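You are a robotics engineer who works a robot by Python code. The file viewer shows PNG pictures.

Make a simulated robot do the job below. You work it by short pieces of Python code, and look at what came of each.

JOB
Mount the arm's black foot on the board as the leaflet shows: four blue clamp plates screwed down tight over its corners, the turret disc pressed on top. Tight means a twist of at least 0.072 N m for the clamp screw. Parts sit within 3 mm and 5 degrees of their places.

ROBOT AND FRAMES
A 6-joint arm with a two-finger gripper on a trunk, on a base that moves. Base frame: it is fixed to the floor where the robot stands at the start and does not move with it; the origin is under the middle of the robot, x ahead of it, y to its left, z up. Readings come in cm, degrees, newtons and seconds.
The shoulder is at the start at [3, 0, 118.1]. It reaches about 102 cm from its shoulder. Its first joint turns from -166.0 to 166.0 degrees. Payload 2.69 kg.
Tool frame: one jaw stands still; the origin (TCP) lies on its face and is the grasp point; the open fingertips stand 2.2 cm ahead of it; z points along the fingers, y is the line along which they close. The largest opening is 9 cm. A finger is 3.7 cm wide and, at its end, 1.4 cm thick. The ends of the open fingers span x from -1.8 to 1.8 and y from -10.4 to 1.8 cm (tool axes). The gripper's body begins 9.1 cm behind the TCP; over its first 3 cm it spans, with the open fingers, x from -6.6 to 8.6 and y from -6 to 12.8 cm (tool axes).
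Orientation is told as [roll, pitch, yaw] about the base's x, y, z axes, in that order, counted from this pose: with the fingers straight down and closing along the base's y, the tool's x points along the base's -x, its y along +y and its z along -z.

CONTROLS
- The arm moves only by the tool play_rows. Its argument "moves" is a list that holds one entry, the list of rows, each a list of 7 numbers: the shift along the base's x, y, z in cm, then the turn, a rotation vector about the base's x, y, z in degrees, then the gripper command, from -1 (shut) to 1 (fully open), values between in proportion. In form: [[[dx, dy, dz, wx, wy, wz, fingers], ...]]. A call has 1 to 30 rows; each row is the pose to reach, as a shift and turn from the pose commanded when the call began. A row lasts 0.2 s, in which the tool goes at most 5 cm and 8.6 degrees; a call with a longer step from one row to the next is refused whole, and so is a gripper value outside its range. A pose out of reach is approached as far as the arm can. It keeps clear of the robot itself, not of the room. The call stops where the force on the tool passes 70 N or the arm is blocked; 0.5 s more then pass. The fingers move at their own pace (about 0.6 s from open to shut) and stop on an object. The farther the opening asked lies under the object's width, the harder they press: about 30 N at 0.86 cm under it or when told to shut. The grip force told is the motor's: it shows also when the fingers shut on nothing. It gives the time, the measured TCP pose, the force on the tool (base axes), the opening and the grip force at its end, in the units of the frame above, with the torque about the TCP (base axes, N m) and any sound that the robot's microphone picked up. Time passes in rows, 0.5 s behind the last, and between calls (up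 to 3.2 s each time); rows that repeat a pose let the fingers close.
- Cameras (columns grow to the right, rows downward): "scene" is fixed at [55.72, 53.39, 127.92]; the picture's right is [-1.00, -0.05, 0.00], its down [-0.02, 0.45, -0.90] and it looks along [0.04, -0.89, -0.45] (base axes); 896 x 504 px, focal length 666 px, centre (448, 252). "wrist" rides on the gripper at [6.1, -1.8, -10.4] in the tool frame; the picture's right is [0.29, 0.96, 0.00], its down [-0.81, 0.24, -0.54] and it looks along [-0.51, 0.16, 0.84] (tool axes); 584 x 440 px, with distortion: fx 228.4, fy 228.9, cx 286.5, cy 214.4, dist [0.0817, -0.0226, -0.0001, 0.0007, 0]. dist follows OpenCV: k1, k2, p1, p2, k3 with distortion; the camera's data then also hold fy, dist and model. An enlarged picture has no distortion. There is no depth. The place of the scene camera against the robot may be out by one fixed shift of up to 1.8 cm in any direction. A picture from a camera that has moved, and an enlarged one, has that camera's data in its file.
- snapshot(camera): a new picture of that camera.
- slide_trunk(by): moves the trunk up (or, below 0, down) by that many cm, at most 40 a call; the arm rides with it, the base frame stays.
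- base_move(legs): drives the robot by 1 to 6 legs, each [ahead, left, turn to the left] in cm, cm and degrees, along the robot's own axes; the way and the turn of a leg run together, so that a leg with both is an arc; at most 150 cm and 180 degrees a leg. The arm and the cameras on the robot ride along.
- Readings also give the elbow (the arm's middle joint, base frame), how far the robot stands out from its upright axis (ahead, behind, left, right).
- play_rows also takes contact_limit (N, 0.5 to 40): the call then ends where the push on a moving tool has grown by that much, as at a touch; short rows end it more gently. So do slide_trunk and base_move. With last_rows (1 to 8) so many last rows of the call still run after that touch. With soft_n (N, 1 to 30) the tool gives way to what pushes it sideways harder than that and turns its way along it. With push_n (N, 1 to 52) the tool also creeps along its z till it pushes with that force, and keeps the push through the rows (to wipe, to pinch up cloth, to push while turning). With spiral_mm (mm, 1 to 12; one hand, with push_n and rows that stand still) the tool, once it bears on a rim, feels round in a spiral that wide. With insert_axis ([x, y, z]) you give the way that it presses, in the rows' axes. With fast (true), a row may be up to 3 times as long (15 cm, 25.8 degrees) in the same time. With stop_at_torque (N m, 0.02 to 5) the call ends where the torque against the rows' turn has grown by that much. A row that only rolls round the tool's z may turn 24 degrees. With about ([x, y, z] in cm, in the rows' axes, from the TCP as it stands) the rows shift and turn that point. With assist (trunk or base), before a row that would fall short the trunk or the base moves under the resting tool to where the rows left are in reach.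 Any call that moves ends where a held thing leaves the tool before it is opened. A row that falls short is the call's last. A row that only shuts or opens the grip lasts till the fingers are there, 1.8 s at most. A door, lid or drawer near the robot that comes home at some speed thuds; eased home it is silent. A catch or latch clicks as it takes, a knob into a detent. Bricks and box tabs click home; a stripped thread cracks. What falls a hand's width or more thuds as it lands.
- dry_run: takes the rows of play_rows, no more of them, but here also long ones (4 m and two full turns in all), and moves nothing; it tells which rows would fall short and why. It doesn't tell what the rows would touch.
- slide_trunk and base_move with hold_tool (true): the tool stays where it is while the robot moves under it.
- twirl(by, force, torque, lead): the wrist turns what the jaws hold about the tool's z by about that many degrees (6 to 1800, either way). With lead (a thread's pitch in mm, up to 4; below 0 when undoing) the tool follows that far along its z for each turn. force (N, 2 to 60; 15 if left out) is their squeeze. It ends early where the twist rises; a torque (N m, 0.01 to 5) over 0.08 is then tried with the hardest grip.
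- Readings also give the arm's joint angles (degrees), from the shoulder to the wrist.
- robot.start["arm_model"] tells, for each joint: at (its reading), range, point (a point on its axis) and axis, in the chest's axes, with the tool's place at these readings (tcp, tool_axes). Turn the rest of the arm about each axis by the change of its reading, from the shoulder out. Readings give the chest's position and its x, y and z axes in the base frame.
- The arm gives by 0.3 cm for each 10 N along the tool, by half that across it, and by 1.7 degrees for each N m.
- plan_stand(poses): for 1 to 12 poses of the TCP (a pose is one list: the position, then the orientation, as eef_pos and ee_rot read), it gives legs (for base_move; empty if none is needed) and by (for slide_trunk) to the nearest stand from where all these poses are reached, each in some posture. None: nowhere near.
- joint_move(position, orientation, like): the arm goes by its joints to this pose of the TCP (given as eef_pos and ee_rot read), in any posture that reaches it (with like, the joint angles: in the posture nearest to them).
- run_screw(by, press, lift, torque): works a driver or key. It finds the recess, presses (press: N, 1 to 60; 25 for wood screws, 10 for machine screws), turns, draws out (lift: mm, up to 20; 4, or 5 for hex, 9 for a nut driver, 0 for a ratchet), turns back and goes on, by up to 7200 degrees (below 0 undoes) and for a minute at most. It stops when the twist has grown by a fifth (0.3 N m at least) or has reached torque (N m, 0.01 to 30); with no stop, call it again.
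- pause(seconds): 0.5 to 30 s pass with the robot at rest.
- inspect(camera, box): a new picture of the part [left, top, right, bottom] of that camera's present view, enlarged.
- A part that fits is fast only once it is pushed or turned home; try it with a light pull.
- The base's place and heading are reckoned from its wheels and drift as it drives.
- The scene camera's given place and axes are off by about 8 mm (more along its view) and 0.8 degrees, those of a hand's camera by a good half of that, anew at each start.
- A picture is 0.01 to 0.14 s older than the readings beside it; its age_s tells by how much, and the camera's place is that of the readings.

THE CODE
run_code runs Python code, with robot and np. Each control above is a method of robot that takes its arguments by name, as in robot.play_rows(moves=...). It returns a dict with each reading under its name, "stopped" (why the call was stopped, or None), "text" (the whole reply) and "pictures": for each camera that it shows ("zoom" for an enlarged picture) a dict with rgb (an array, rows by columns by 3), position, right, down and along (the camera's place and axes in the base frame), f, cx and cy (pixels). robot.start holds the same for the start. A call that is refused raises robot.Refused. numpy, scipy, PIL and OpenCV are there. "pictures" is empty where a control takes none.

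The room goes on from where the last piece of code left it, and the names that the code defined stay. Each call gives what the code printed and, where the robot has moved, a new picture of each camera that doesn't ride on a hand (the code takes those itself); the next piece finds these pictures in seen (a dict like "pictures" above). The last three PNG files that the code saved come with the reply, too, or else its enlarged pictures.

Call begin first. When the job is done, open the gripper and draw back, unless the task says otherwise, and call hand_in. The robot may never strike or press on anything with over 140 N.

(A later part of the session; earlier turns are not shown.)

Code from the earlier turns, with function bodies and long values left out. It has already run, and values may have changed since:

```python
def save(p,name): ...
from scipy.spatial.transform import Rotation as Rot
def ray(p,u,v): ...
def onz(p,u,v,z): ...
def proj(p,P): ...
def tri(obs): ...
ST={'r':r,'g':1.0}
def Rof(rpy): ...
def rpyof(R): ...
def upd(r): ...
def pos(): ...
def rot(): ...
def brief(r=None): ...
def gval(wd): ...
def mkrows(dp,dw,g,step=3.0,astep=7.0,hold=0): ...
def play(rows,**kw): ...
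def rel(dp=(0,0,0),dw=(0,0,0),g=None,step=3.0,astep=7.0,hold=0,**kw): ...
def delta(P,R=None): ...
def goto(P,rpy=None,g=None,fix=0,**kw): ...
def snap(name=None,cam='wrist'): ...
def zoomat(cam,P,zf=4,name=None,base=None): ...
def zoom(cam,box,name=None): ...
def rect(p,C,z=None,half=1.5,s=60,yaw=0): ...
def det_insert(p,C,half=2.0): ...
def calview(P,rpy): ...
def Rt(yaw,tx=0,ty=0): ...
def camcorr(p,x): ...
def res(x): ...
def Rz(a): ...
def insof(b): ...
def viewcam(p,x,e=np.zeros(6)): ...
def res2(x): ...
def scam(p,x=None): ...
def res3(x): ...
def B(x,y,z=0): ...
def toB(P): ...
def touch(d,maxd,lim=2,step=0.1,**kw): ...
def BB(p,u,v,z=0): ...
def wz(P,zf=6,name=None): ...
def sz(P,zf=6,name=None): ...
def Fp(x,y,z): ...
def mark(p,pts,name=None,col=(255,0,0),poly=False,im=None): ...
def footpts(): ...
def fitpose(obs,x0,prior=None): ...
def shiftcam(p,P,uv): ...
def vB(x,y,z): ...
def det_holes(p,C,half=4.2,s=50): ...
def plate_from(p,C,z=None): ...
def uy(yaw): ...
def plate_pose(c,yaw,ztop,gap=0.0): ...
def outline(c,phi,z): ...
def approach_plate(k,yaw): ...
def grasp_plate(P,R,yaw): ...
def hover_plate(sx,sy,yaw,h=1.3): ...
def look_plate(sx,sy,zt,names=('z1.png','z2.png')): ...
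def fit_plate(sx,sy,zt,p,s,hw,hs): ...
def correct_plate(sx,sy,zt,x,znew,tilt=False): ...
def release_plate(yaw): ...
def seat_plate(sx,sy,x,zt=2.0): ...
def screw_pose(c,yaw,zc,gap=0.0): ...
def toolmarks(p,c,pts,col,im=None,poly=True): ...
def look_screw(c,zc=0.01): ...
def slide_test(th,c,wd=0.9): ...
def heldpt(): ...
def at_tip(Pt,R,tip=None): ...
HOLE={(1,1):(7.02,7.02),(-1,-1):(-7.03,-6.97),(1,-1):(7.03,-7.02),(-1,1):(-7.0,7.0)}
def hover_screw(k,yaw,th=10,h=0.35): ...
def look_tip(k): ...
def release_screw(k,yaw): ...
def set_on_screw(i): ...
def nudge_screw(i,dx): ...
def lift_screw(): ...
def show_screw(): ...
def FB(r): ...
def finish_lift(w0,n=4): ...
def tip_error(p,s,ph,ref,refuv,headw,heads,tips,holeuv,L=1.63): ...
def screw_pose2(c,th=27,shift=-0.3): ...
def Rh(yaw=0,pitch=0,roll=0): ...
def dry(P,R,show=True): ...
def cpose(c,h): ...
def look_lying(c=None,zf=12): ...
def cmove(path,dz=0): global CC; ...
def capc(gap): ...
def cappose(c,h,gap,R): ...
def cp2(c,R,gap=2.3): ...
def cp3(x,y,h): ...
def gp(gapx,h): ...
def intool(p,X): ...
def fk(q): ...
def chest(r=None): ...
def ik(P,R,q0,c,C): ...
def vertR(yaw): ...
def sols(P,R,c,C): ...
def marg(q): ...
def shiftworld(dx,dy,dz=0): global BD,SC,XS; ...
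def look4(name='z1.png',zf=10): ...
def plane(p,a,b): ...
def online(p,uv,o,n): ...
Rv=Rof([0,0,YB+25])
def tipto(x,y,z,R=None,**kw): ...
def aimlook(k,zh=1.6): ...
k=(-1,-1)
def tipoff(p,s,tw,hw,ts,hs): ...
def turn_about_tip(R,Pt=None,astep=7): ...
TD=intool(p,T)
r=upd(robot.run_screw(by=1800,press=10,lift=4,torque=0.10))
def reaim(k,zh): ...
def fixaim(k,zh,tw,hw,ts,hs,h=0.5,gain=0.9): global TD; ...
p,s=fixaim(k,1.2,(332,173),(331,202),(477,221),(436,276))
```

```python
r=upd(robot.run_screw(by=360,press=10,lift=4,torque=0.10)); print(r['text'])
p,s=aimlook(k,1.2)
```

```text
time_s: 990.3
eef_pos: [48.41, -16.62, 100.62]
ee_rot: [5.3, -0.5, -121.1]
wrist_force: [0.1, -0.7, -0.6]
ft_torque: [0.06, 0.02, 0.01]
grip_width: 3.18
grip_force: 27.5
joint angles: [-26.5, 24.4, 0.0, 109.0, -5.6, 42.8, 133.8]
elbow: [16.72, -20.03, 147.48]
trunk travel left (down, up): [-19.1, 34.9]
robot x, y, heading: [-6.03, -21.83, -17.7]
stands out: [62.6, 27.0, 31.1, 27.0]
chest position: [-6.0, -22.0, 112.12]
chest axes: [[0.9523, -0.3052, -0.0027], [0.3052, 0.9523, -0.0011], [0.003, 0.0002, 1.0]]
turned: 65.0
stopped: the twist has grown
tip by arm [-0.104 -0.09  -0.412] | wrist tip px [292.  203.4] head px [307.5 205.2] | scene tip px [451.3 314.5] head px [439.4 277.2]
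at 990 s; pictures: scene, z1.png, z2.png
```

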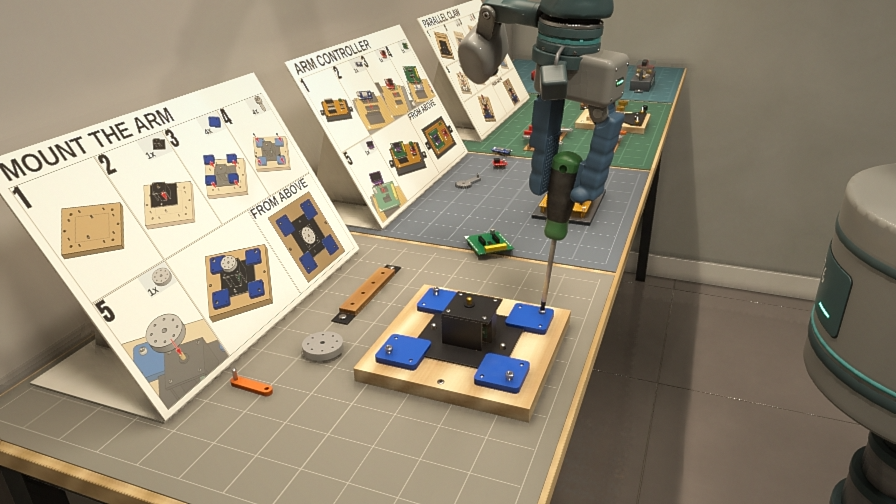

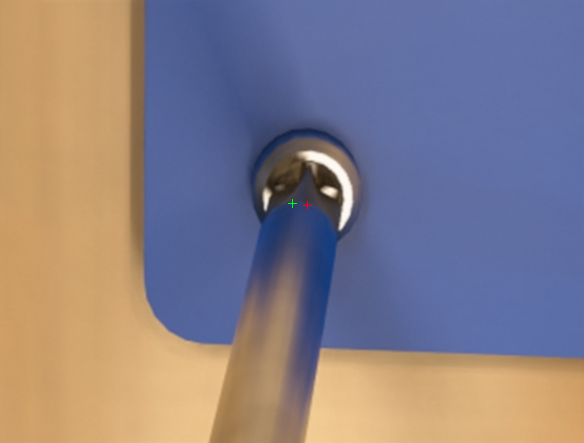

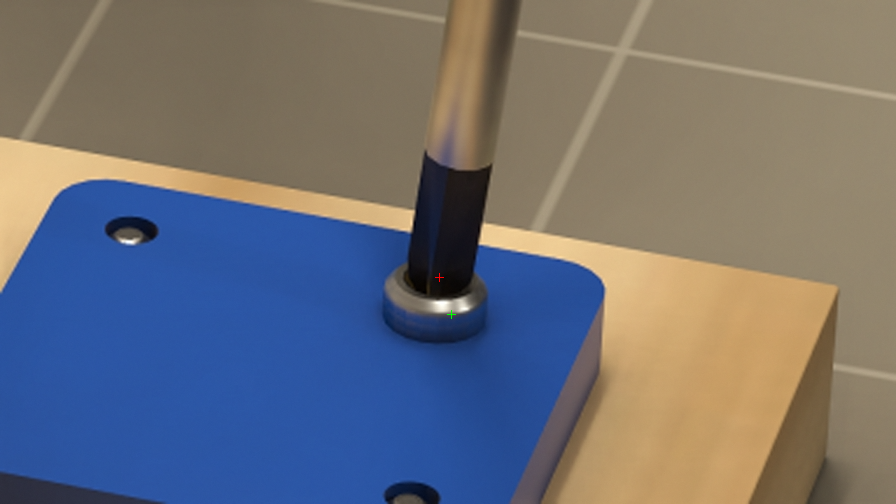

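```python
def twist(n=6):
    Ts=[];Fs=[]
    for i in range(n):
        q=upd(robot.pause(seconds=0.5)); Ts.append(q['ft_torque']);Fs.append(q['mean force'])
    R=rot(); a=R@(TD-np.array([0,-1.58,0])); a/=np.linalg.norm(a); rr=R@np.array([0,-1.58,0])/100
    Ts=np.array(Ts);F=np.mean(Fs,0); t=-(Ts-np.cross(rr,F))@a
    print('twist %.3f +- %.3f'%(t.mean(),t.std()/np.sqrt(max(1,n-1))),'press %.1f'%(-(F@a)+1.0),'F',F.round(1),'yaw',ST['r']['ee_rot'][2],'q6',ST['r']['joint angles'][6],[l for l in q['text'].split('\n') if 'sound' in l or 'heard' in l])
    return t.mean()
def roll_axis(deg,steps=2,**kw):
    R=rot(); a=R@(TD-np.array([0,-1.58,0])); a/=np.linalg.norm(a); c=R@TD
    rows=[]
    for i in range(1,steps+1):
        w=a*deg*i/steps; Q=Rot.from_rotvec(w,degrees=True).as_matrix(); rows.append(list(c-Q@c)+list(w)+[-1])
    r=play(rows,**kw)
    ex=[l for l in r['text'].split('\n') if 'sound' in l or 'heard' in l or 'crack' in l]
    if ex or r['stopped']: print(ex,r['stopped'])
    return r
twist()
r=touch(rot()[:,2],0.6,lim=8,step=0.04); brief()
twist()
for i in range(3):
    roll_axis(2.5); t=twist()
    if t>0.085: break
```

```text
twist 0.001 +- 0.009 press 0.9 F [ 0.  -0.  -0.1] yaw -121.1 q6 134.3 []
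t 995.8 p [48.54, -16.64, 100.67] r [5.2, -0.7, -121.2] F [-0.7, 0.6, -1.2] T [0.09, 0.09, 0.02] w 3.18 gf 27.6 | stop: stopped in row 10: the force on the tool changed by as much as was asked; the commanded pose now lies on the row's line, as far along as the tool got ["joints allow a turn about the tool's z of: [30.0, -300.0]", "stopped in row 10: the force on the tool changed by as much as was asked; the commanded pose now lies on the row's line, as far along as the tool got"]
twist 0.005 +- 0.013 press -0.0 F [-1.1  0.6 -1.1] yaw -121.1 q6 134.2 []
twist 0.033 +- 0.005 press -0.5 F [-0.7  0.7 -1.6] yaw -123.7 q6 136.3 []
twist 0.027 +- 0.012 press -0.5 F [-0.3  0.9 -1.6] yaw -126.0 q6 139.2 []
twist 0.034 +- 0.010 press 2.2 F [-0.1  0.8  1.2] yaw -128.5 q6 142.0 []
at 1011 s; pictures: scene
```

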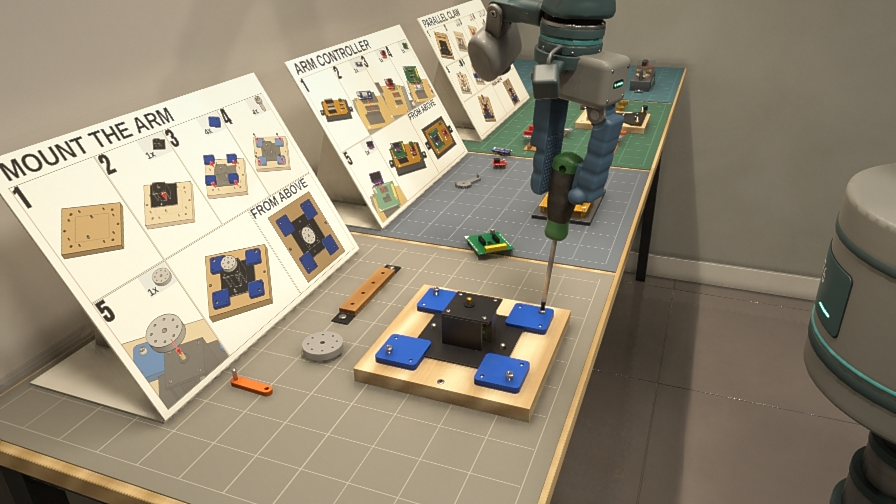

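```python
p0=wz(B(*HOLE[k],1.2),14,'z1.png')
r=rel(rot()[:,2]*0.12,step=0.04,hold=1); twist(3)
for i in range(3):
    pr=1.0+np.mean([upd(robot.pause(seconds=0.5))['mean force'][2]])
    if pr>8: break
    r=rel(rot()[:,2]*min(0.15,(10-pr)*0.025),step=0.04,hold=1)
twist()
for i in range(3):
    roll_axis(2.5); t=twist()
    if t>0.085: break
p1=wz(B(*HOLE[k],1.2),14,'z2.png'); s=sz(B(*HOLE[k],1.5),14,'z3.png')
```

```text
twist 0.028 +- 0.012 press 2.0 F [0.  0.9 0.9] yaw -128.5 q6 142.0 []
twist 0.028 +- 0.005 press 9.5 F [-1.2  0.6  8.4] yaw -128.5 q6 141.9 []
twist 0.017 +- 0.008 press 9.6 F [-1.5  0.4  8.5] yaw -131.2 q6 144.2 []
twist 0.031 +- 0.007 press 9.2 F [-1.1  0.2  8.2] yaw -133.6 q6 146.6 []
twist 0.026 +- 0.008 press 9.0 F [-0.8  0.3  8. ] yaw -136.1 q6 148.9 []
at 1031 s; pictures: scene, z1.png, z2.png, z3.png
```

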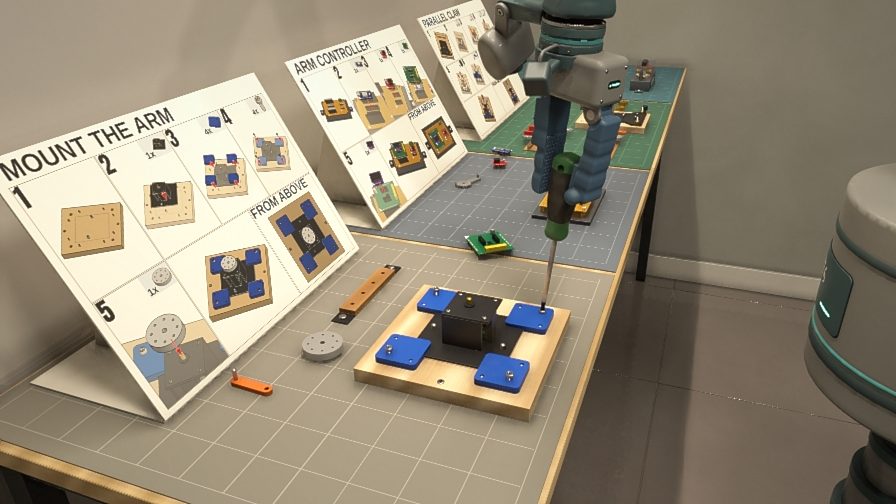

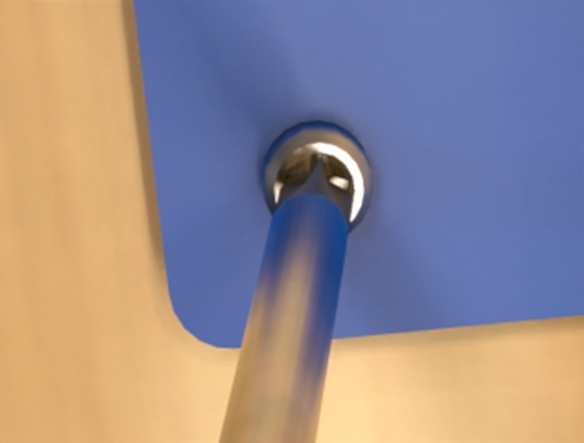

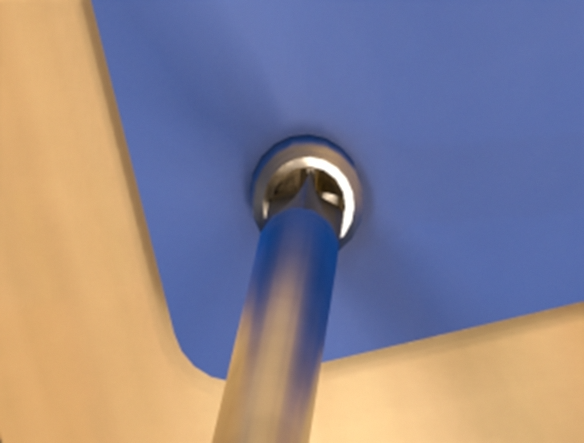

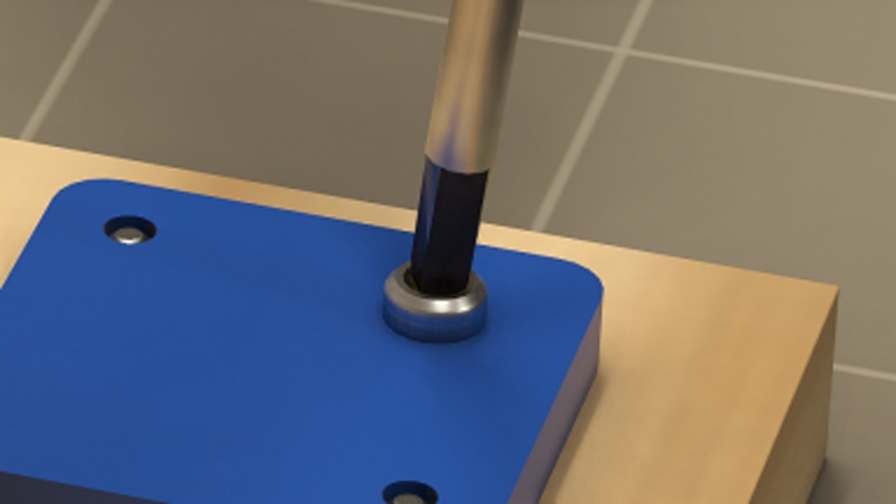

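```python
for i in range(3):
    roll_axis(6,steps=3); print('at end of rows',ST['r']['ft_torque'],ST['r']['wrist_force']); t=twist(5)
    if t>0.085: break
p1=wz(B(*HOLE[k],1.2),14,'z2.png'); s=sz(B(*HOLE[k],1.5),14,'z3.png')
```

```text
at end of rows [0.11, 0.23, 0.08] [-1.0, 0.7, 8.3]
twist 0.031 +- 0.009 press 9.4 F [-1.5  0.6  8.3] yaw -142.2 q6 154.7 []
at end of rows [0.24, 0.17, 0.12] [-1.5, 0.5, 7.6]
twist 0.036 +- 0.009 press 8.9 F [-1.   0.9  7.8] yaw -148.1 q6 160.7 []
at end of rows [0.22, 0.16, 0.13] [-2.1, 0.3, 7.8]
twist 0.019 +- 0.011 press 9.0 F [-1.4  0.8  7.9] yaw -154.0 q6 166.4 []
at 1042 s; pictures: scene, z2.png, z3.png
```

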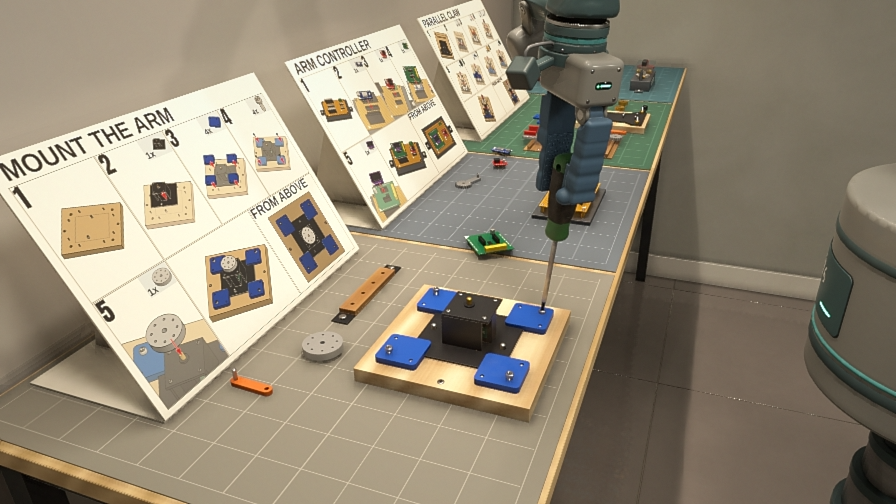

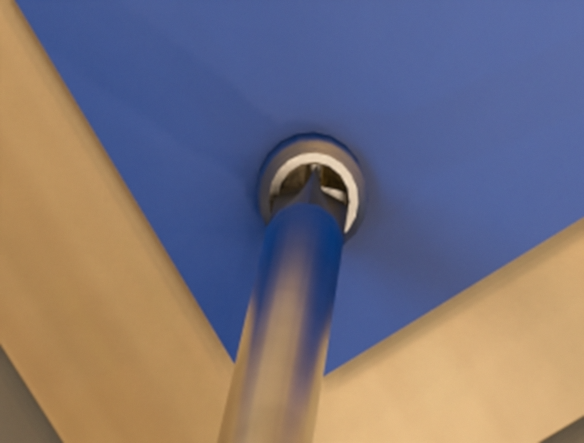

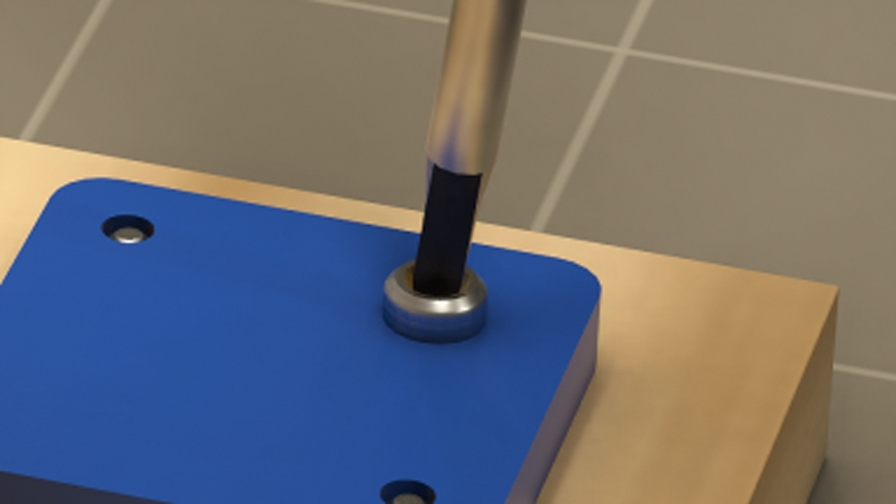

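```python
def tw_of(q):
    R=rot(); a=R@(TD-np.array([0,-1.58,0])); a/=np.linalg.norm(a); rr=R@np.array([0,-1.58,0])/100
    return -(np.array(q['ft_torque'])-np.cross(rr,q['wrist_force']))@a
t0=ST['r']['time_s']
r=roll_axis(4,steps=4,stop_at_torque=0.06); print(r['text']); print(round(tw_of(r),3))
for i in range(6):
    q=upd(robot.pause(seconds=0.5)); print(round(q['time_s']-r['time_s'],1),q['ft_torque'],q['wrist_force'],round(tw_of(q),3),q['joint angles'][6])
```

```text
[] stopped in row 3: the torque grew by the amount asked; the commanded pose is now the measured one
time_s: 1042.6
eef_pos: [47.99, -17.14, 100.86]
ee_rot: [4.6, 1.7, -154.6]
wrist_force: [-1.2, 0.4, -1.1]
ft_torque: [0.09, 0.03, -0.02]
grip_width: 3.18
grip_force: 27.2
joint angles: [-26.1, 24.0, 0.0, 109.7, -5.7, 43.2, 167.0]
elbow: [16.51, -20.16, 147.73]
joints allow a turn about the tool's z of: [0.0, -340.0]
trunk travel left (down, up): [-19.1, 34.9]
robot x, y, heading: [-6.03, -21.83, -17.7]
stands out: [59.8, 27.0, 29.6, 27.0]
chest position: [-5.81, -22.03, 112.06]
chest axes: [[0.9523, -0.3052, -0.003], [0.3052, 0.9523, -0.0013], [0.0033, 0.0003, 1.0]]
stopped in row 3: the torque grew by the amount asked; the commanded pose is now the measured one
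-0.039
0.5 [0.04, 0.06, 0.05] [-0.2, 0.7, -0.5] 0.052 167.3
1.0 [0.03, 0.09, 0.01] [-0.1, 0.2, -0.6] 0.012 167.2
1.5 [0.01, 0.09, 0.01] [-0.8, 0.1, 0.3] 0.003 167.3
2.1 [0.03, 0.09, 0.01] [-0.6, 1.2, 0.3] 0.012 167.3
2.6 [0.02, 0.06, 0.02] [-1.2, 0.0, 0.3] 0.005 167.3
3.1 [0.1, 0.11, 0.02] [-0.9, 0.2, 0.8] 0.007 167.3
at 1046 s; pictures: scene
```

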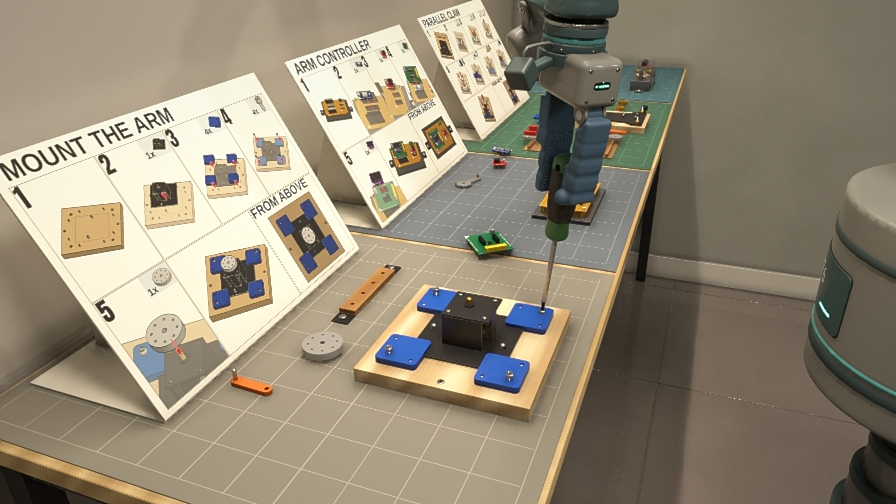

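```python
r=rel(-rot()[:,2]*1.6,step=0.2,hold=1); brief()
p=wz(B(*HOLE[k],1.2),14,'z3.png')
r=rel([0,0,1.0],step=0.5)
r=turn_about_tip(Rv); brief()
r=tipto(-7,-8.5,3.5,step=0.6,hold=2); brief()
p=wz(B(-6.2,-6.4,1.0),7,'z1.png'); s=sz(B(-5.8,-5.8,1.0),10,'z2.png')
C=B(-5.8,-5.8,0.8); hs,im=det_holes(p,C); print([(np.round(BB(p,*uv,0.8)[:2],3).tolist(),round(d,2)) for uv,d in hs])
```

```text
t 1047.7 p [47.67, -17.01, 102.28] r [4.9, 2.1, -154.6] F [0.0, 0.4, -1.0] T [-0.05, -0.03, 0.0] w 3.18 gf 27.2 | stop: None ["joints allow a turn about the tool's z of: [0.0, -340.0]"]
t 1054.1 p [48.35, -14.82, 103.35] r [0.0, 0.3, 7.1] F [-0.7, 0.0, -0.7] T [0.02, 0.01, -0.01] w 3.18 gf 27.4 | stop: None ['mean force: [-0.23, 0.1, -0.54]', "joints allow a turn about the tool's z of: [170.0, -170.0]"]
t 1055.2 p [48.06, -16.39, 103.29] r [-0.2, 0.0, 6.9] F [-0.4, 0.7, -0.5] T [0.02, -0.02, 0.02] w 3.18 gf 27.4 | stop: None ['mean force: [-0.1, -0.15, -0.9]', "joints allow a turn about the tool's z of: [170.0, -170.0]"]
[([-7.536, -3.972], 0.5)]
at 1055 s; pictures: scene, z3.png, z1.png, z2.png
```

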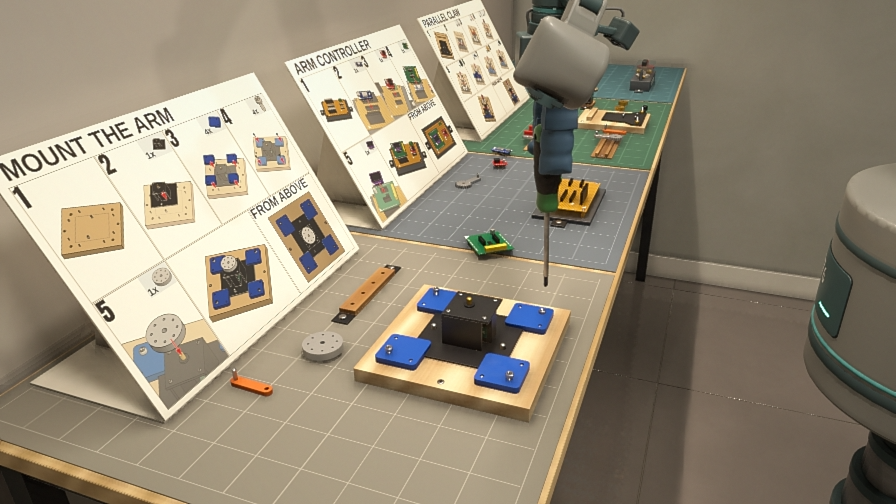

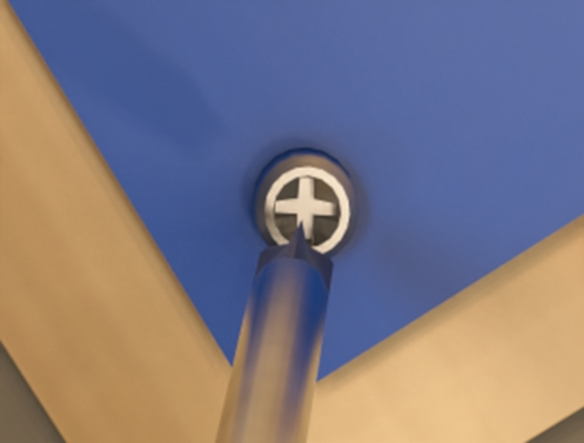

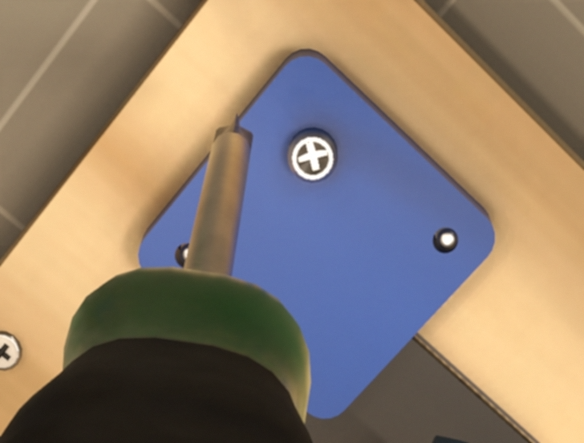

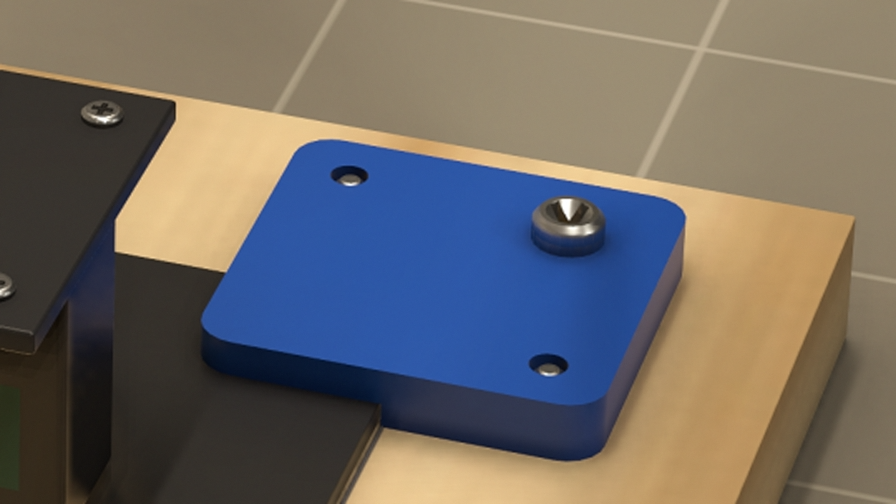

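```python
r=tipto(-7,-8.5,8.5,step=1.5)
r=roll_axis(8,steps=8,stop_at_torque=0.05); print('free-air test stop:',r['stopped'])
k=(1,1)
r=tipto(*HOLE[k],8.5,step=2.0,hold=1); r=tipto(*HOLE[k],3.5,step=1.0,hold=1); r=tipto(*HOLE[k],2.25,step=0.3,hold=2,contact_limit=3); brief(); print(r['joint angles'])
p,s=aimlook(k)
```

```text
free-air test stop: None
t 1064.2 p [66.25, -5.76, 102.07] r [0.1, -0.2, 7.1] F [0.2, 0.2, -1.4] T [0.04, 0.03, 0.0] w 3.18 gf 26.7 | stop: None ['mean force: [-0.57, 0.62, -1.28]', "joints allow a turn about the tool's z of: [160.0, -170.0]"]
[-31.7, 51.9, 0.0, 56.2, 0.0, 71.5, 6.9]
tip by arm [0.077 0.248 0.558] | wrist tip px [332.5 265.1] head px [318.2 221.3] | scene tip px [427.  245.6] head px [453.4 289.1]
at 1064 s; pictures: scene, z1.png, z2.png
```

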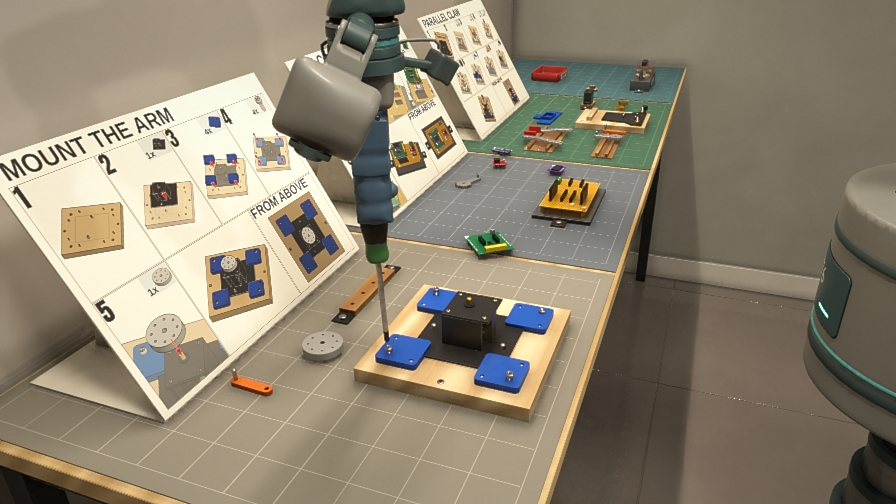

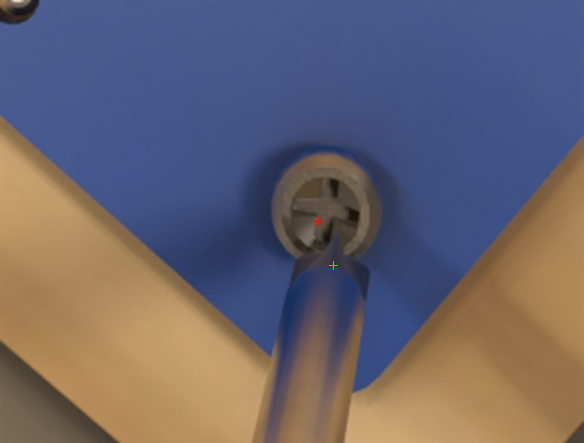

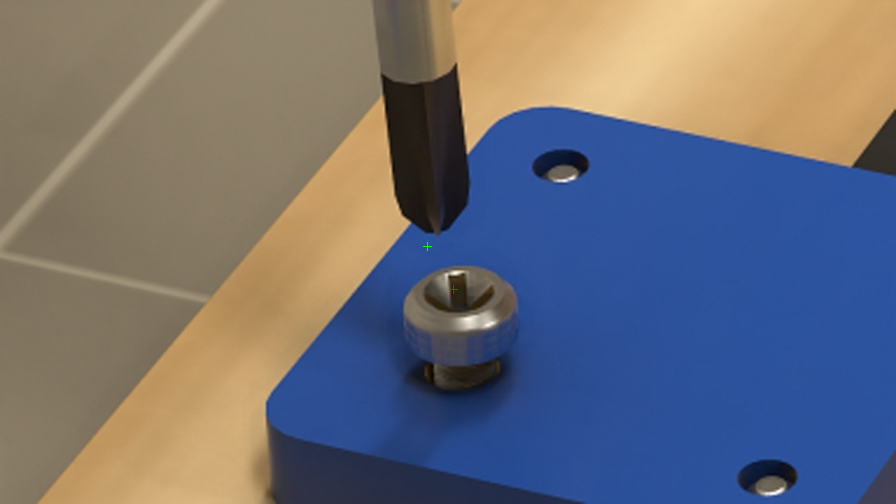

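```python
p,s=fixaim(k,1.6,(335,240),(326,213),(436,232),(459,290))
```

```text
head [6.943 7.029 1.611] [0.018, 0.018] tip [6.984 7.172 2.237] [0.066, 0.066] tip-head [0.041 0.143 0.626] tip in tool [ 0.283 -1.727 17.569]
t 1065.1 p [66.2, -5.83, 101.81] r [0.1, -0.1, 7.1] F [-0.1, 0.5, -0.4] T [-0.03, 0.02, 0.01] w 3.18 gf 27.5 | stop: None ['mean force: [0.09, 0.33, -0.59]', "joints allow a turn about the tool's z of: [160.0, -170.0]"]
tip by arm [-0.128 -0.083  0.507] | wrist tip px [321.9 225.8] head px [322.1 231.7] | scene tip px [468.8 233.6] head px [453.4 289.1]
at 1065 s; pictures: scene, z1.png, z2.png
```

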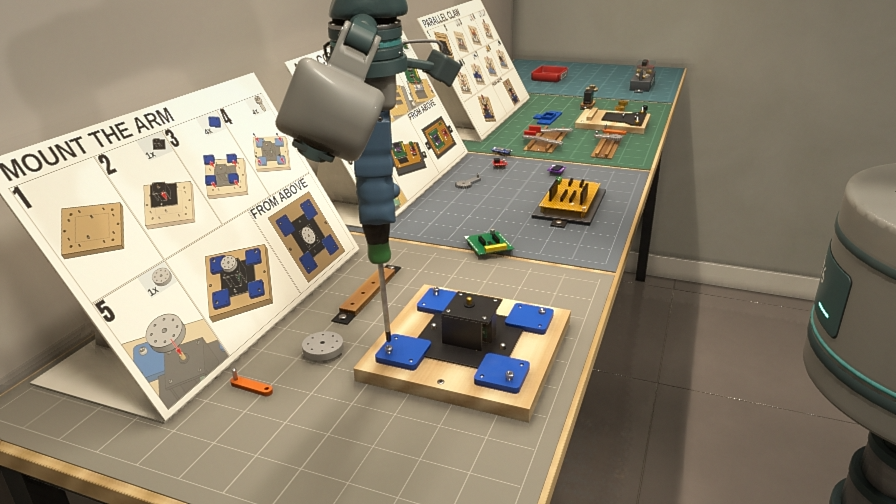

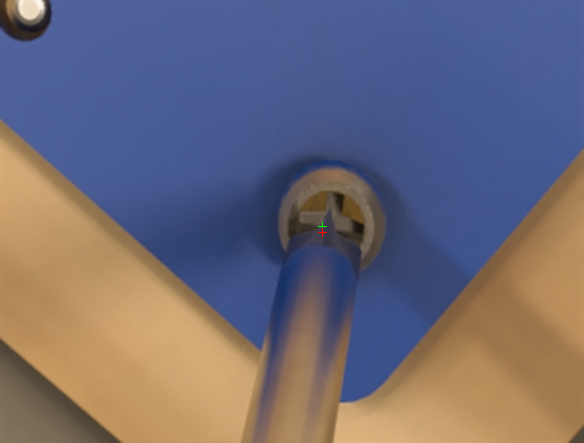

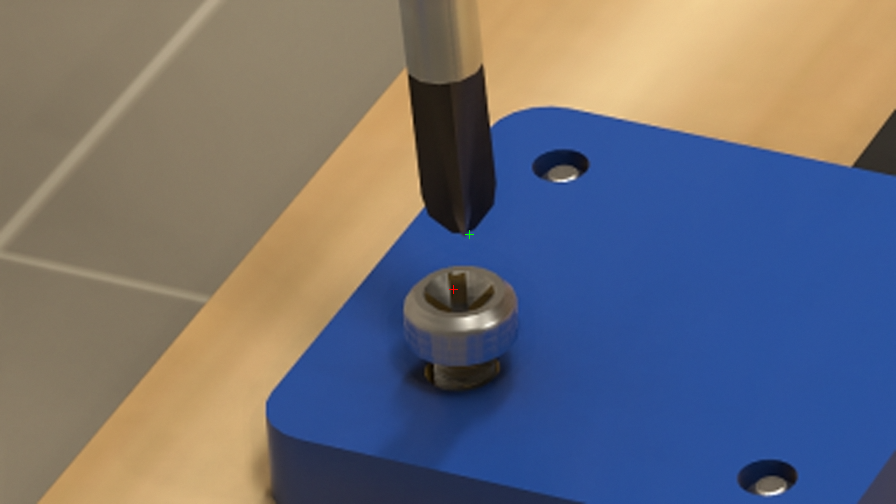

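```python
def runit(k,by=2700,zh=1.35,torque=0.11):
    r=upd(robot.run_screw(by=by,press=10,lift=4,torque=torque)); brief(); print(r['joint angles'])
    return aimlook(k,zh)
p,s=runit(k)
```

```text
t 1133.2 p [66.11, -7.62, 101.37] r [4.9, -1.3, -121.0] F [0.7, -0.9, -0.8] T [0.02, 0.0, 0.01] w 3.18 gf 26.5 | stop: None ['turned: 754.0']
[-31.7, 49.4, 0.0, 62.2, -4.9, 65.8, 136.9]
tip by arm [-0.302 -0.133  0.202] | wrist tip px [279.1 218.7] head px [315.6 197.2] | scene tip px [495.3 264.5] head px [455.2 287.2]
at 1133 s; pictures: scene, z1.png, z2.png
```

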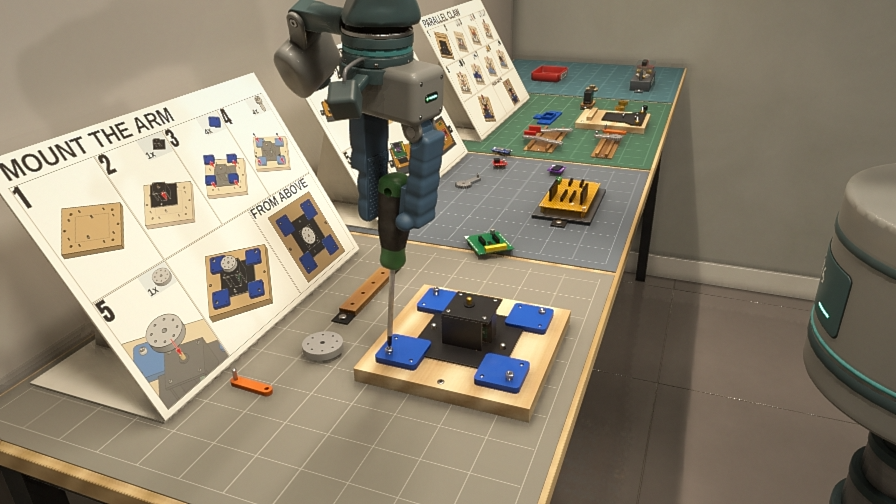

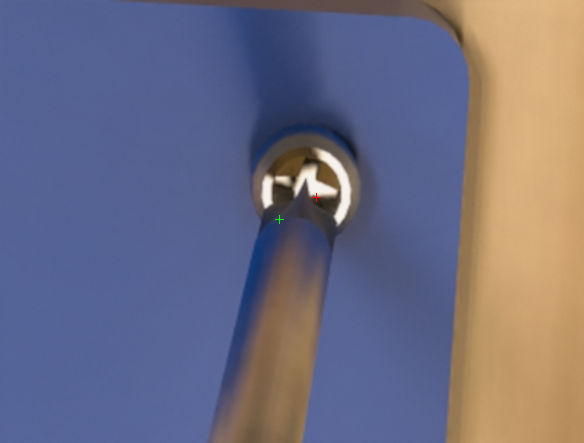

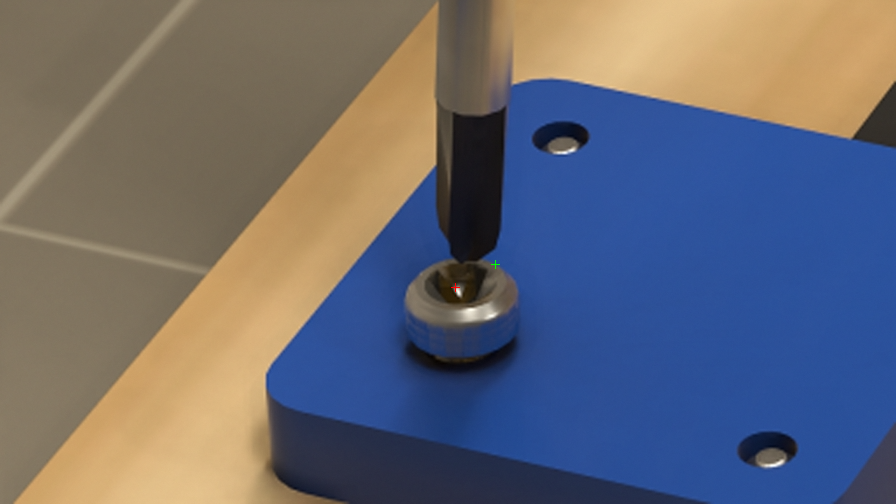

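```python
T,e=tri([(p,303,194),(s,463,262)]); print(intool(p,T),e); TD=intool(p,T); TD[2]=17.6
p,s=reaim(k,1.42)
```

```text
[ 0.541 -1.599 17.446] [0.008, 0.008]
t 1139.8 p [66.46, -5.92, 101.78] r [-0.3, -0.2, 7.0] F [-1.0, -0.4, -0.4] T [-0.01, -0.01, -0.01] w 3.18 gf 27.2 | stop: None ['mean force: [-0.28, 0.2, -1.0]', "joints allow a turn about the tool's z of: [160.0, -180.0]"]
tip by arm [-0.012 -0.059  0.596] | wrist tip px [307.7 227.7] head px [315.3 218.9] | scene tip px [455.1 214. ] head px [454.7 279.9]
at 1140 s; pictures: scene, z1.png, z2.png
```

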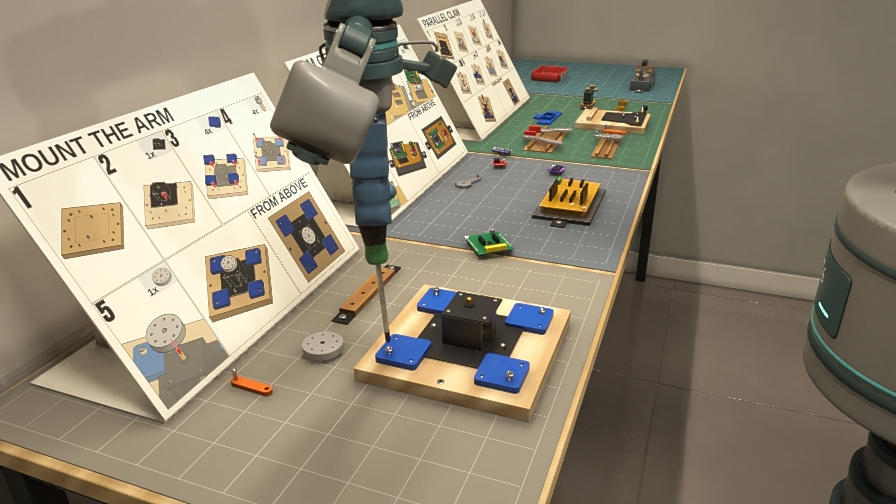

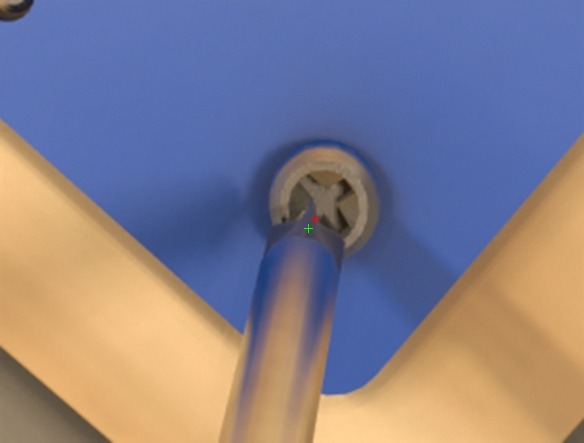

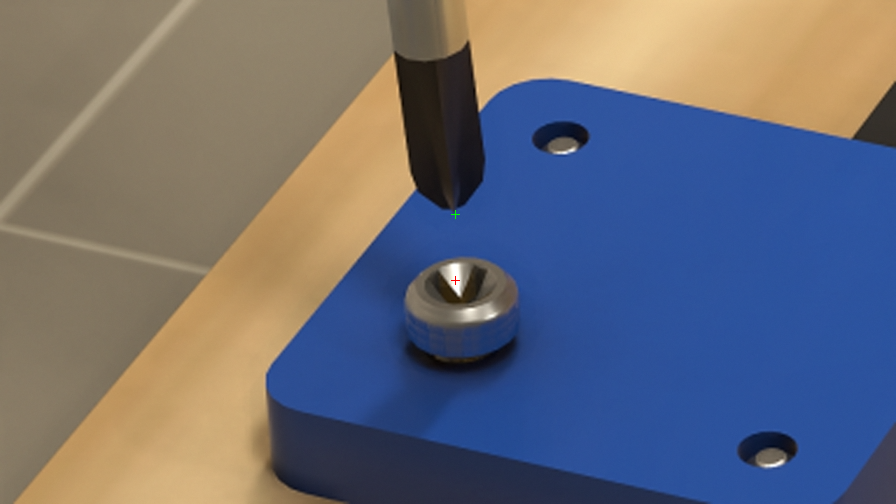

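```python
p,s=fixaim(k,1.42,(309,213),(324,205),(453,208),(460,282),gain=0.8)
p,s=runit(k,zh=1.2)
```

```text
head [6.931 7.018 1.411] [0.037, 0.037] tip [6.974 6.917 2.039] [0.063, 0.063] tip-head [ 0.043 -0.101  0.628] tip in tool [ 0.59  -1.624 17.577]
t 1140.7 p [66.47, -5.8, 101.7] r [-0.3, -0.2, 7.0] F [0.6, 0.1, -0.6] T [0.01, -0.02, 0.01] w 3.18 gf 27.4 | stop: None ['mean force: [0.28, -0.22, -0.37]', "joints allow a turn about the tool's z of: [160.0, -180.0]"]
tip by arm [-0.129 -0.04   0.604] | wrist tip px [319.5 226.1] head px [316.2 226.8] | scene tip px [467.3 217.2] head px [454.7 279.9]
t 1190.2 p [65.92, -7.95, 101.38] r [5.2, -1.7, -122.6] F [0.6, -0.4, -0.9] T [0.02, -0.04, -0.01] w 3.16 gf 26.8 | stop: None ['turned: 442.0']
[-31.8, 49.1, 0.0, 62.9, -5.3, 65.6, 138.7]
tip by arm [-0.109 -0.253  0.325] | wrist tip px [300.4 278. ] head px [312.7 234.6] | scene tip px [480.1 240.4] head px [456.3 288.8]
at 1190 s; pictures: scene, z1.png, z2.png
```

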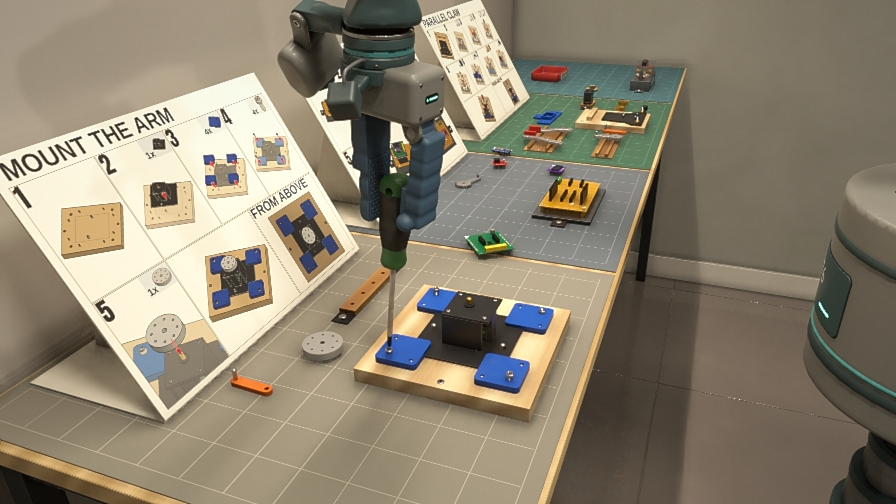

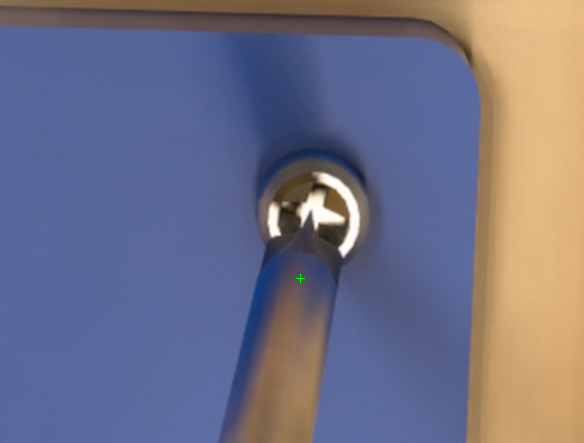

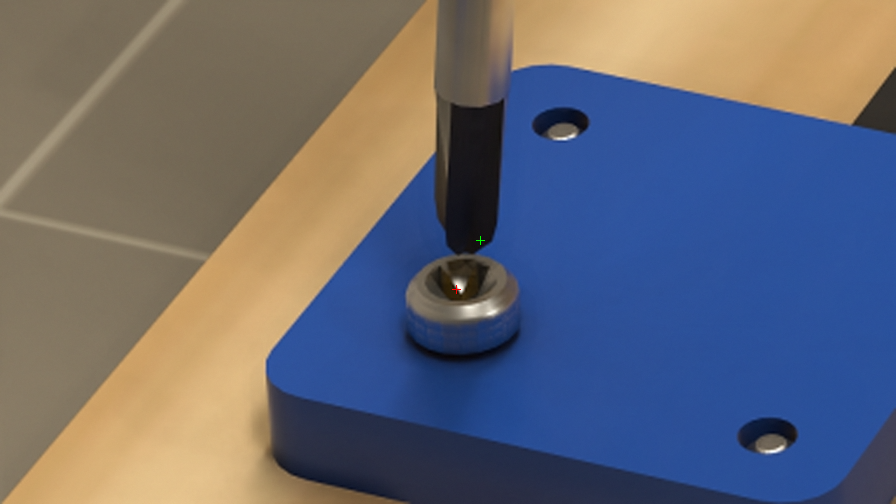

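```python
T,e=tri([(p,309,225),(s,463,254)]); print(intool(p,T),e); TD=intool(p,T); TD[2]=17.55
Hh,e=tri([(p,314,215),(s,461,277)]); print('head',toB(Hh),e); HOLE[k]=(6.94,7.02)
p,s=reaim(k,1.31)
pw=wz(pos()+rot()@np.array([0,-1.6,2]),1.8,'z3.png')
```

```text
[ 0.973 -1.706 17.443] [0.054, 0.054]
head [6.957 7.182 1.419] [0.067, 0.067]
t 1196.9 p [66.82, -5.76, 101.83] r [-0.1, 0.1, 7.2] F [0.3, 0.4, -0.8] T [0.03, 0.02, 0.01] w 3.16 gf 26.4 | stop: None ['mean force: [-0.45, 0.08, -1.07]', "joints allow a turn about the tool's z of: [160.0, -180.0]"]
tip by arm [-0.125 -0.023  0.766] | wrist tip px [315.1 217. ] head px [310.9 213.6] | scene tip px [460.6 200.8] head px [450.6 279.3]
at 1197 s; pictures: scene, z1.png, z2.png, z3.png
```

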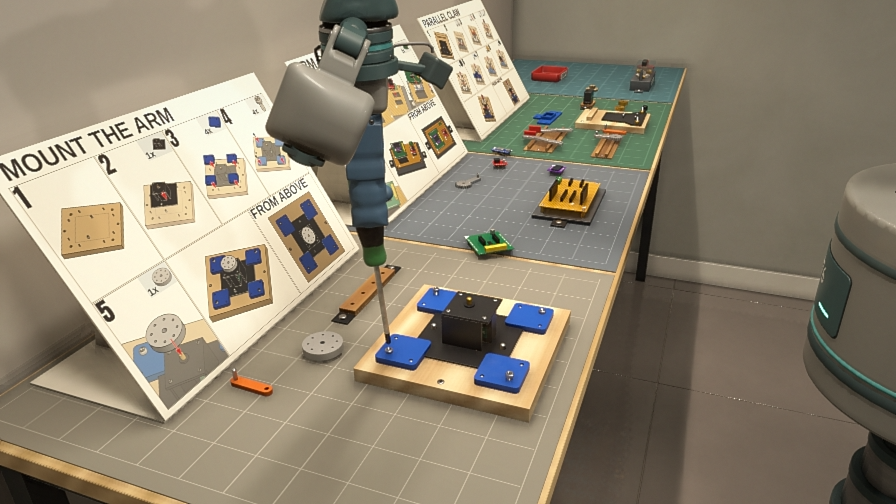

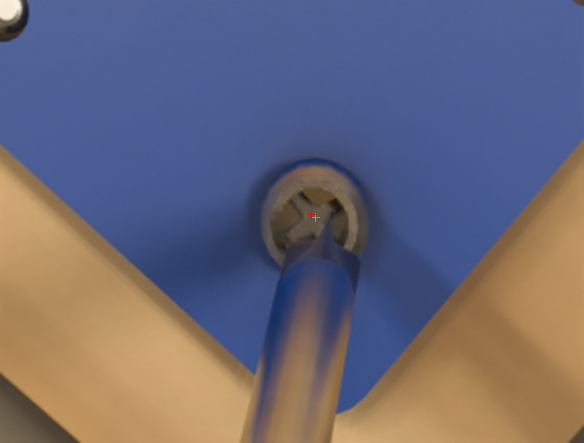

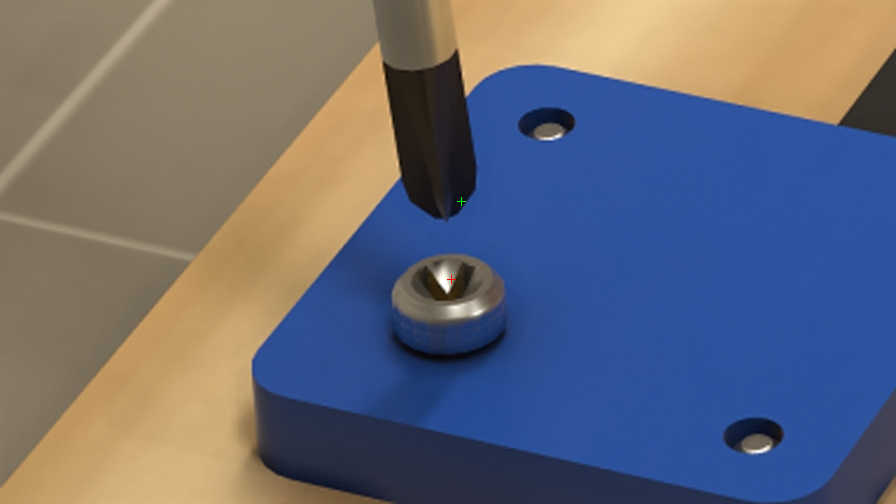

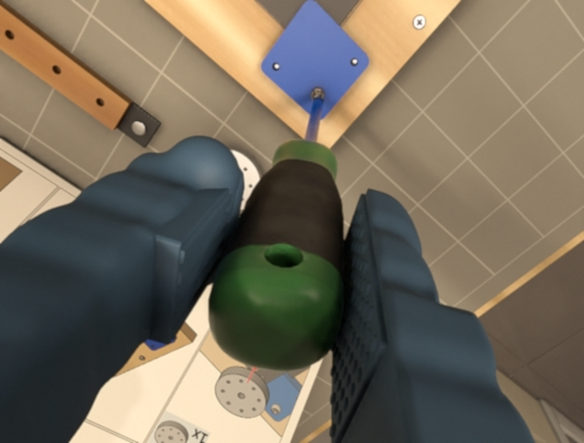

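```python
d=tipoff(p,s,(326,230),(315,217),(444,217),(448,277)); T,e=tri([(p,326,230),(s,444,217)]); TD=intool(p,T); TD[2]=17.58
r=rel(vB(-d[0]*0.8,-d[1]*0.8,-(d[2]-0.0)),step=0.1,hold=1); brief()
def sounds(r): return [l for l in r['text'].split('\n') if not any(l.startswith(kk) for kk in ['time_s','eef_pos','ee_rot','wrist_force','ft_torque','grip_width','grip_force','joint angles','elbow','trunk travel','robot x','stands out','chest ','mean force','joints allow'])]
def stroke(deg,n=None,push=9,pre=0,**kw):
    """turn clockwise (seen from above) about the upright line through the tip"""
    n=n or int(np.ceil(abs(deg)/8.0)); c=rot()@TD; rows=[[0,0,0,0,0,0,-1]]*pre
    for i in range(1,n+1):
        w=np.array([0,0,-deg*i/n]); rows.append(list(c-Rz(w[2])@c)+list(w)+[-1])
    if push: kw['push_n']=push
    r=play(rows,**kw)
    print('q6 %.1f tip'%r['joint angles'][6],toB(pos()+rot()@TD).round(2),'F',r['wrist_force'],'twist %.3f'%tw_of(r),sounds(r))
    return r
r=stroke(60,n=15,push=8,pre=3)
p,s=aimlook(k,1.31)
```

```text
head [6.934 7.058 1.357] [0.004, 0.004] tip [6.867 7.14  1.996] [0.024, 0.024] tip-head [-0.067  0.082  0.639] tip in tool [ 0.866 -1.598 17.629]
t 1198.7 p [66.93, -5.8, 101.12] r [-0.1, 0.1, 7.2] F [0.6, -0.8, -1.5] T [0.01, 0.01, -0.01] w 3.16 gf 26.3 | stop: None ["joints allow a turn about the tool's z of: [160.0, -170.0]"]
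q6 65.5 tip [7.07 7.13 0.92] F [0.5, 0.6, 7.9] twist -0.019 []
tip by arm [ 0.157 -0.    -0.316] | wrist tip px [341.7 230.9] head px [333.5 218.8] | scene tip px [435.  308.2] head px [450.6 279.3]
at 1203 s; pictures: scene, z1.png, z2.png
```

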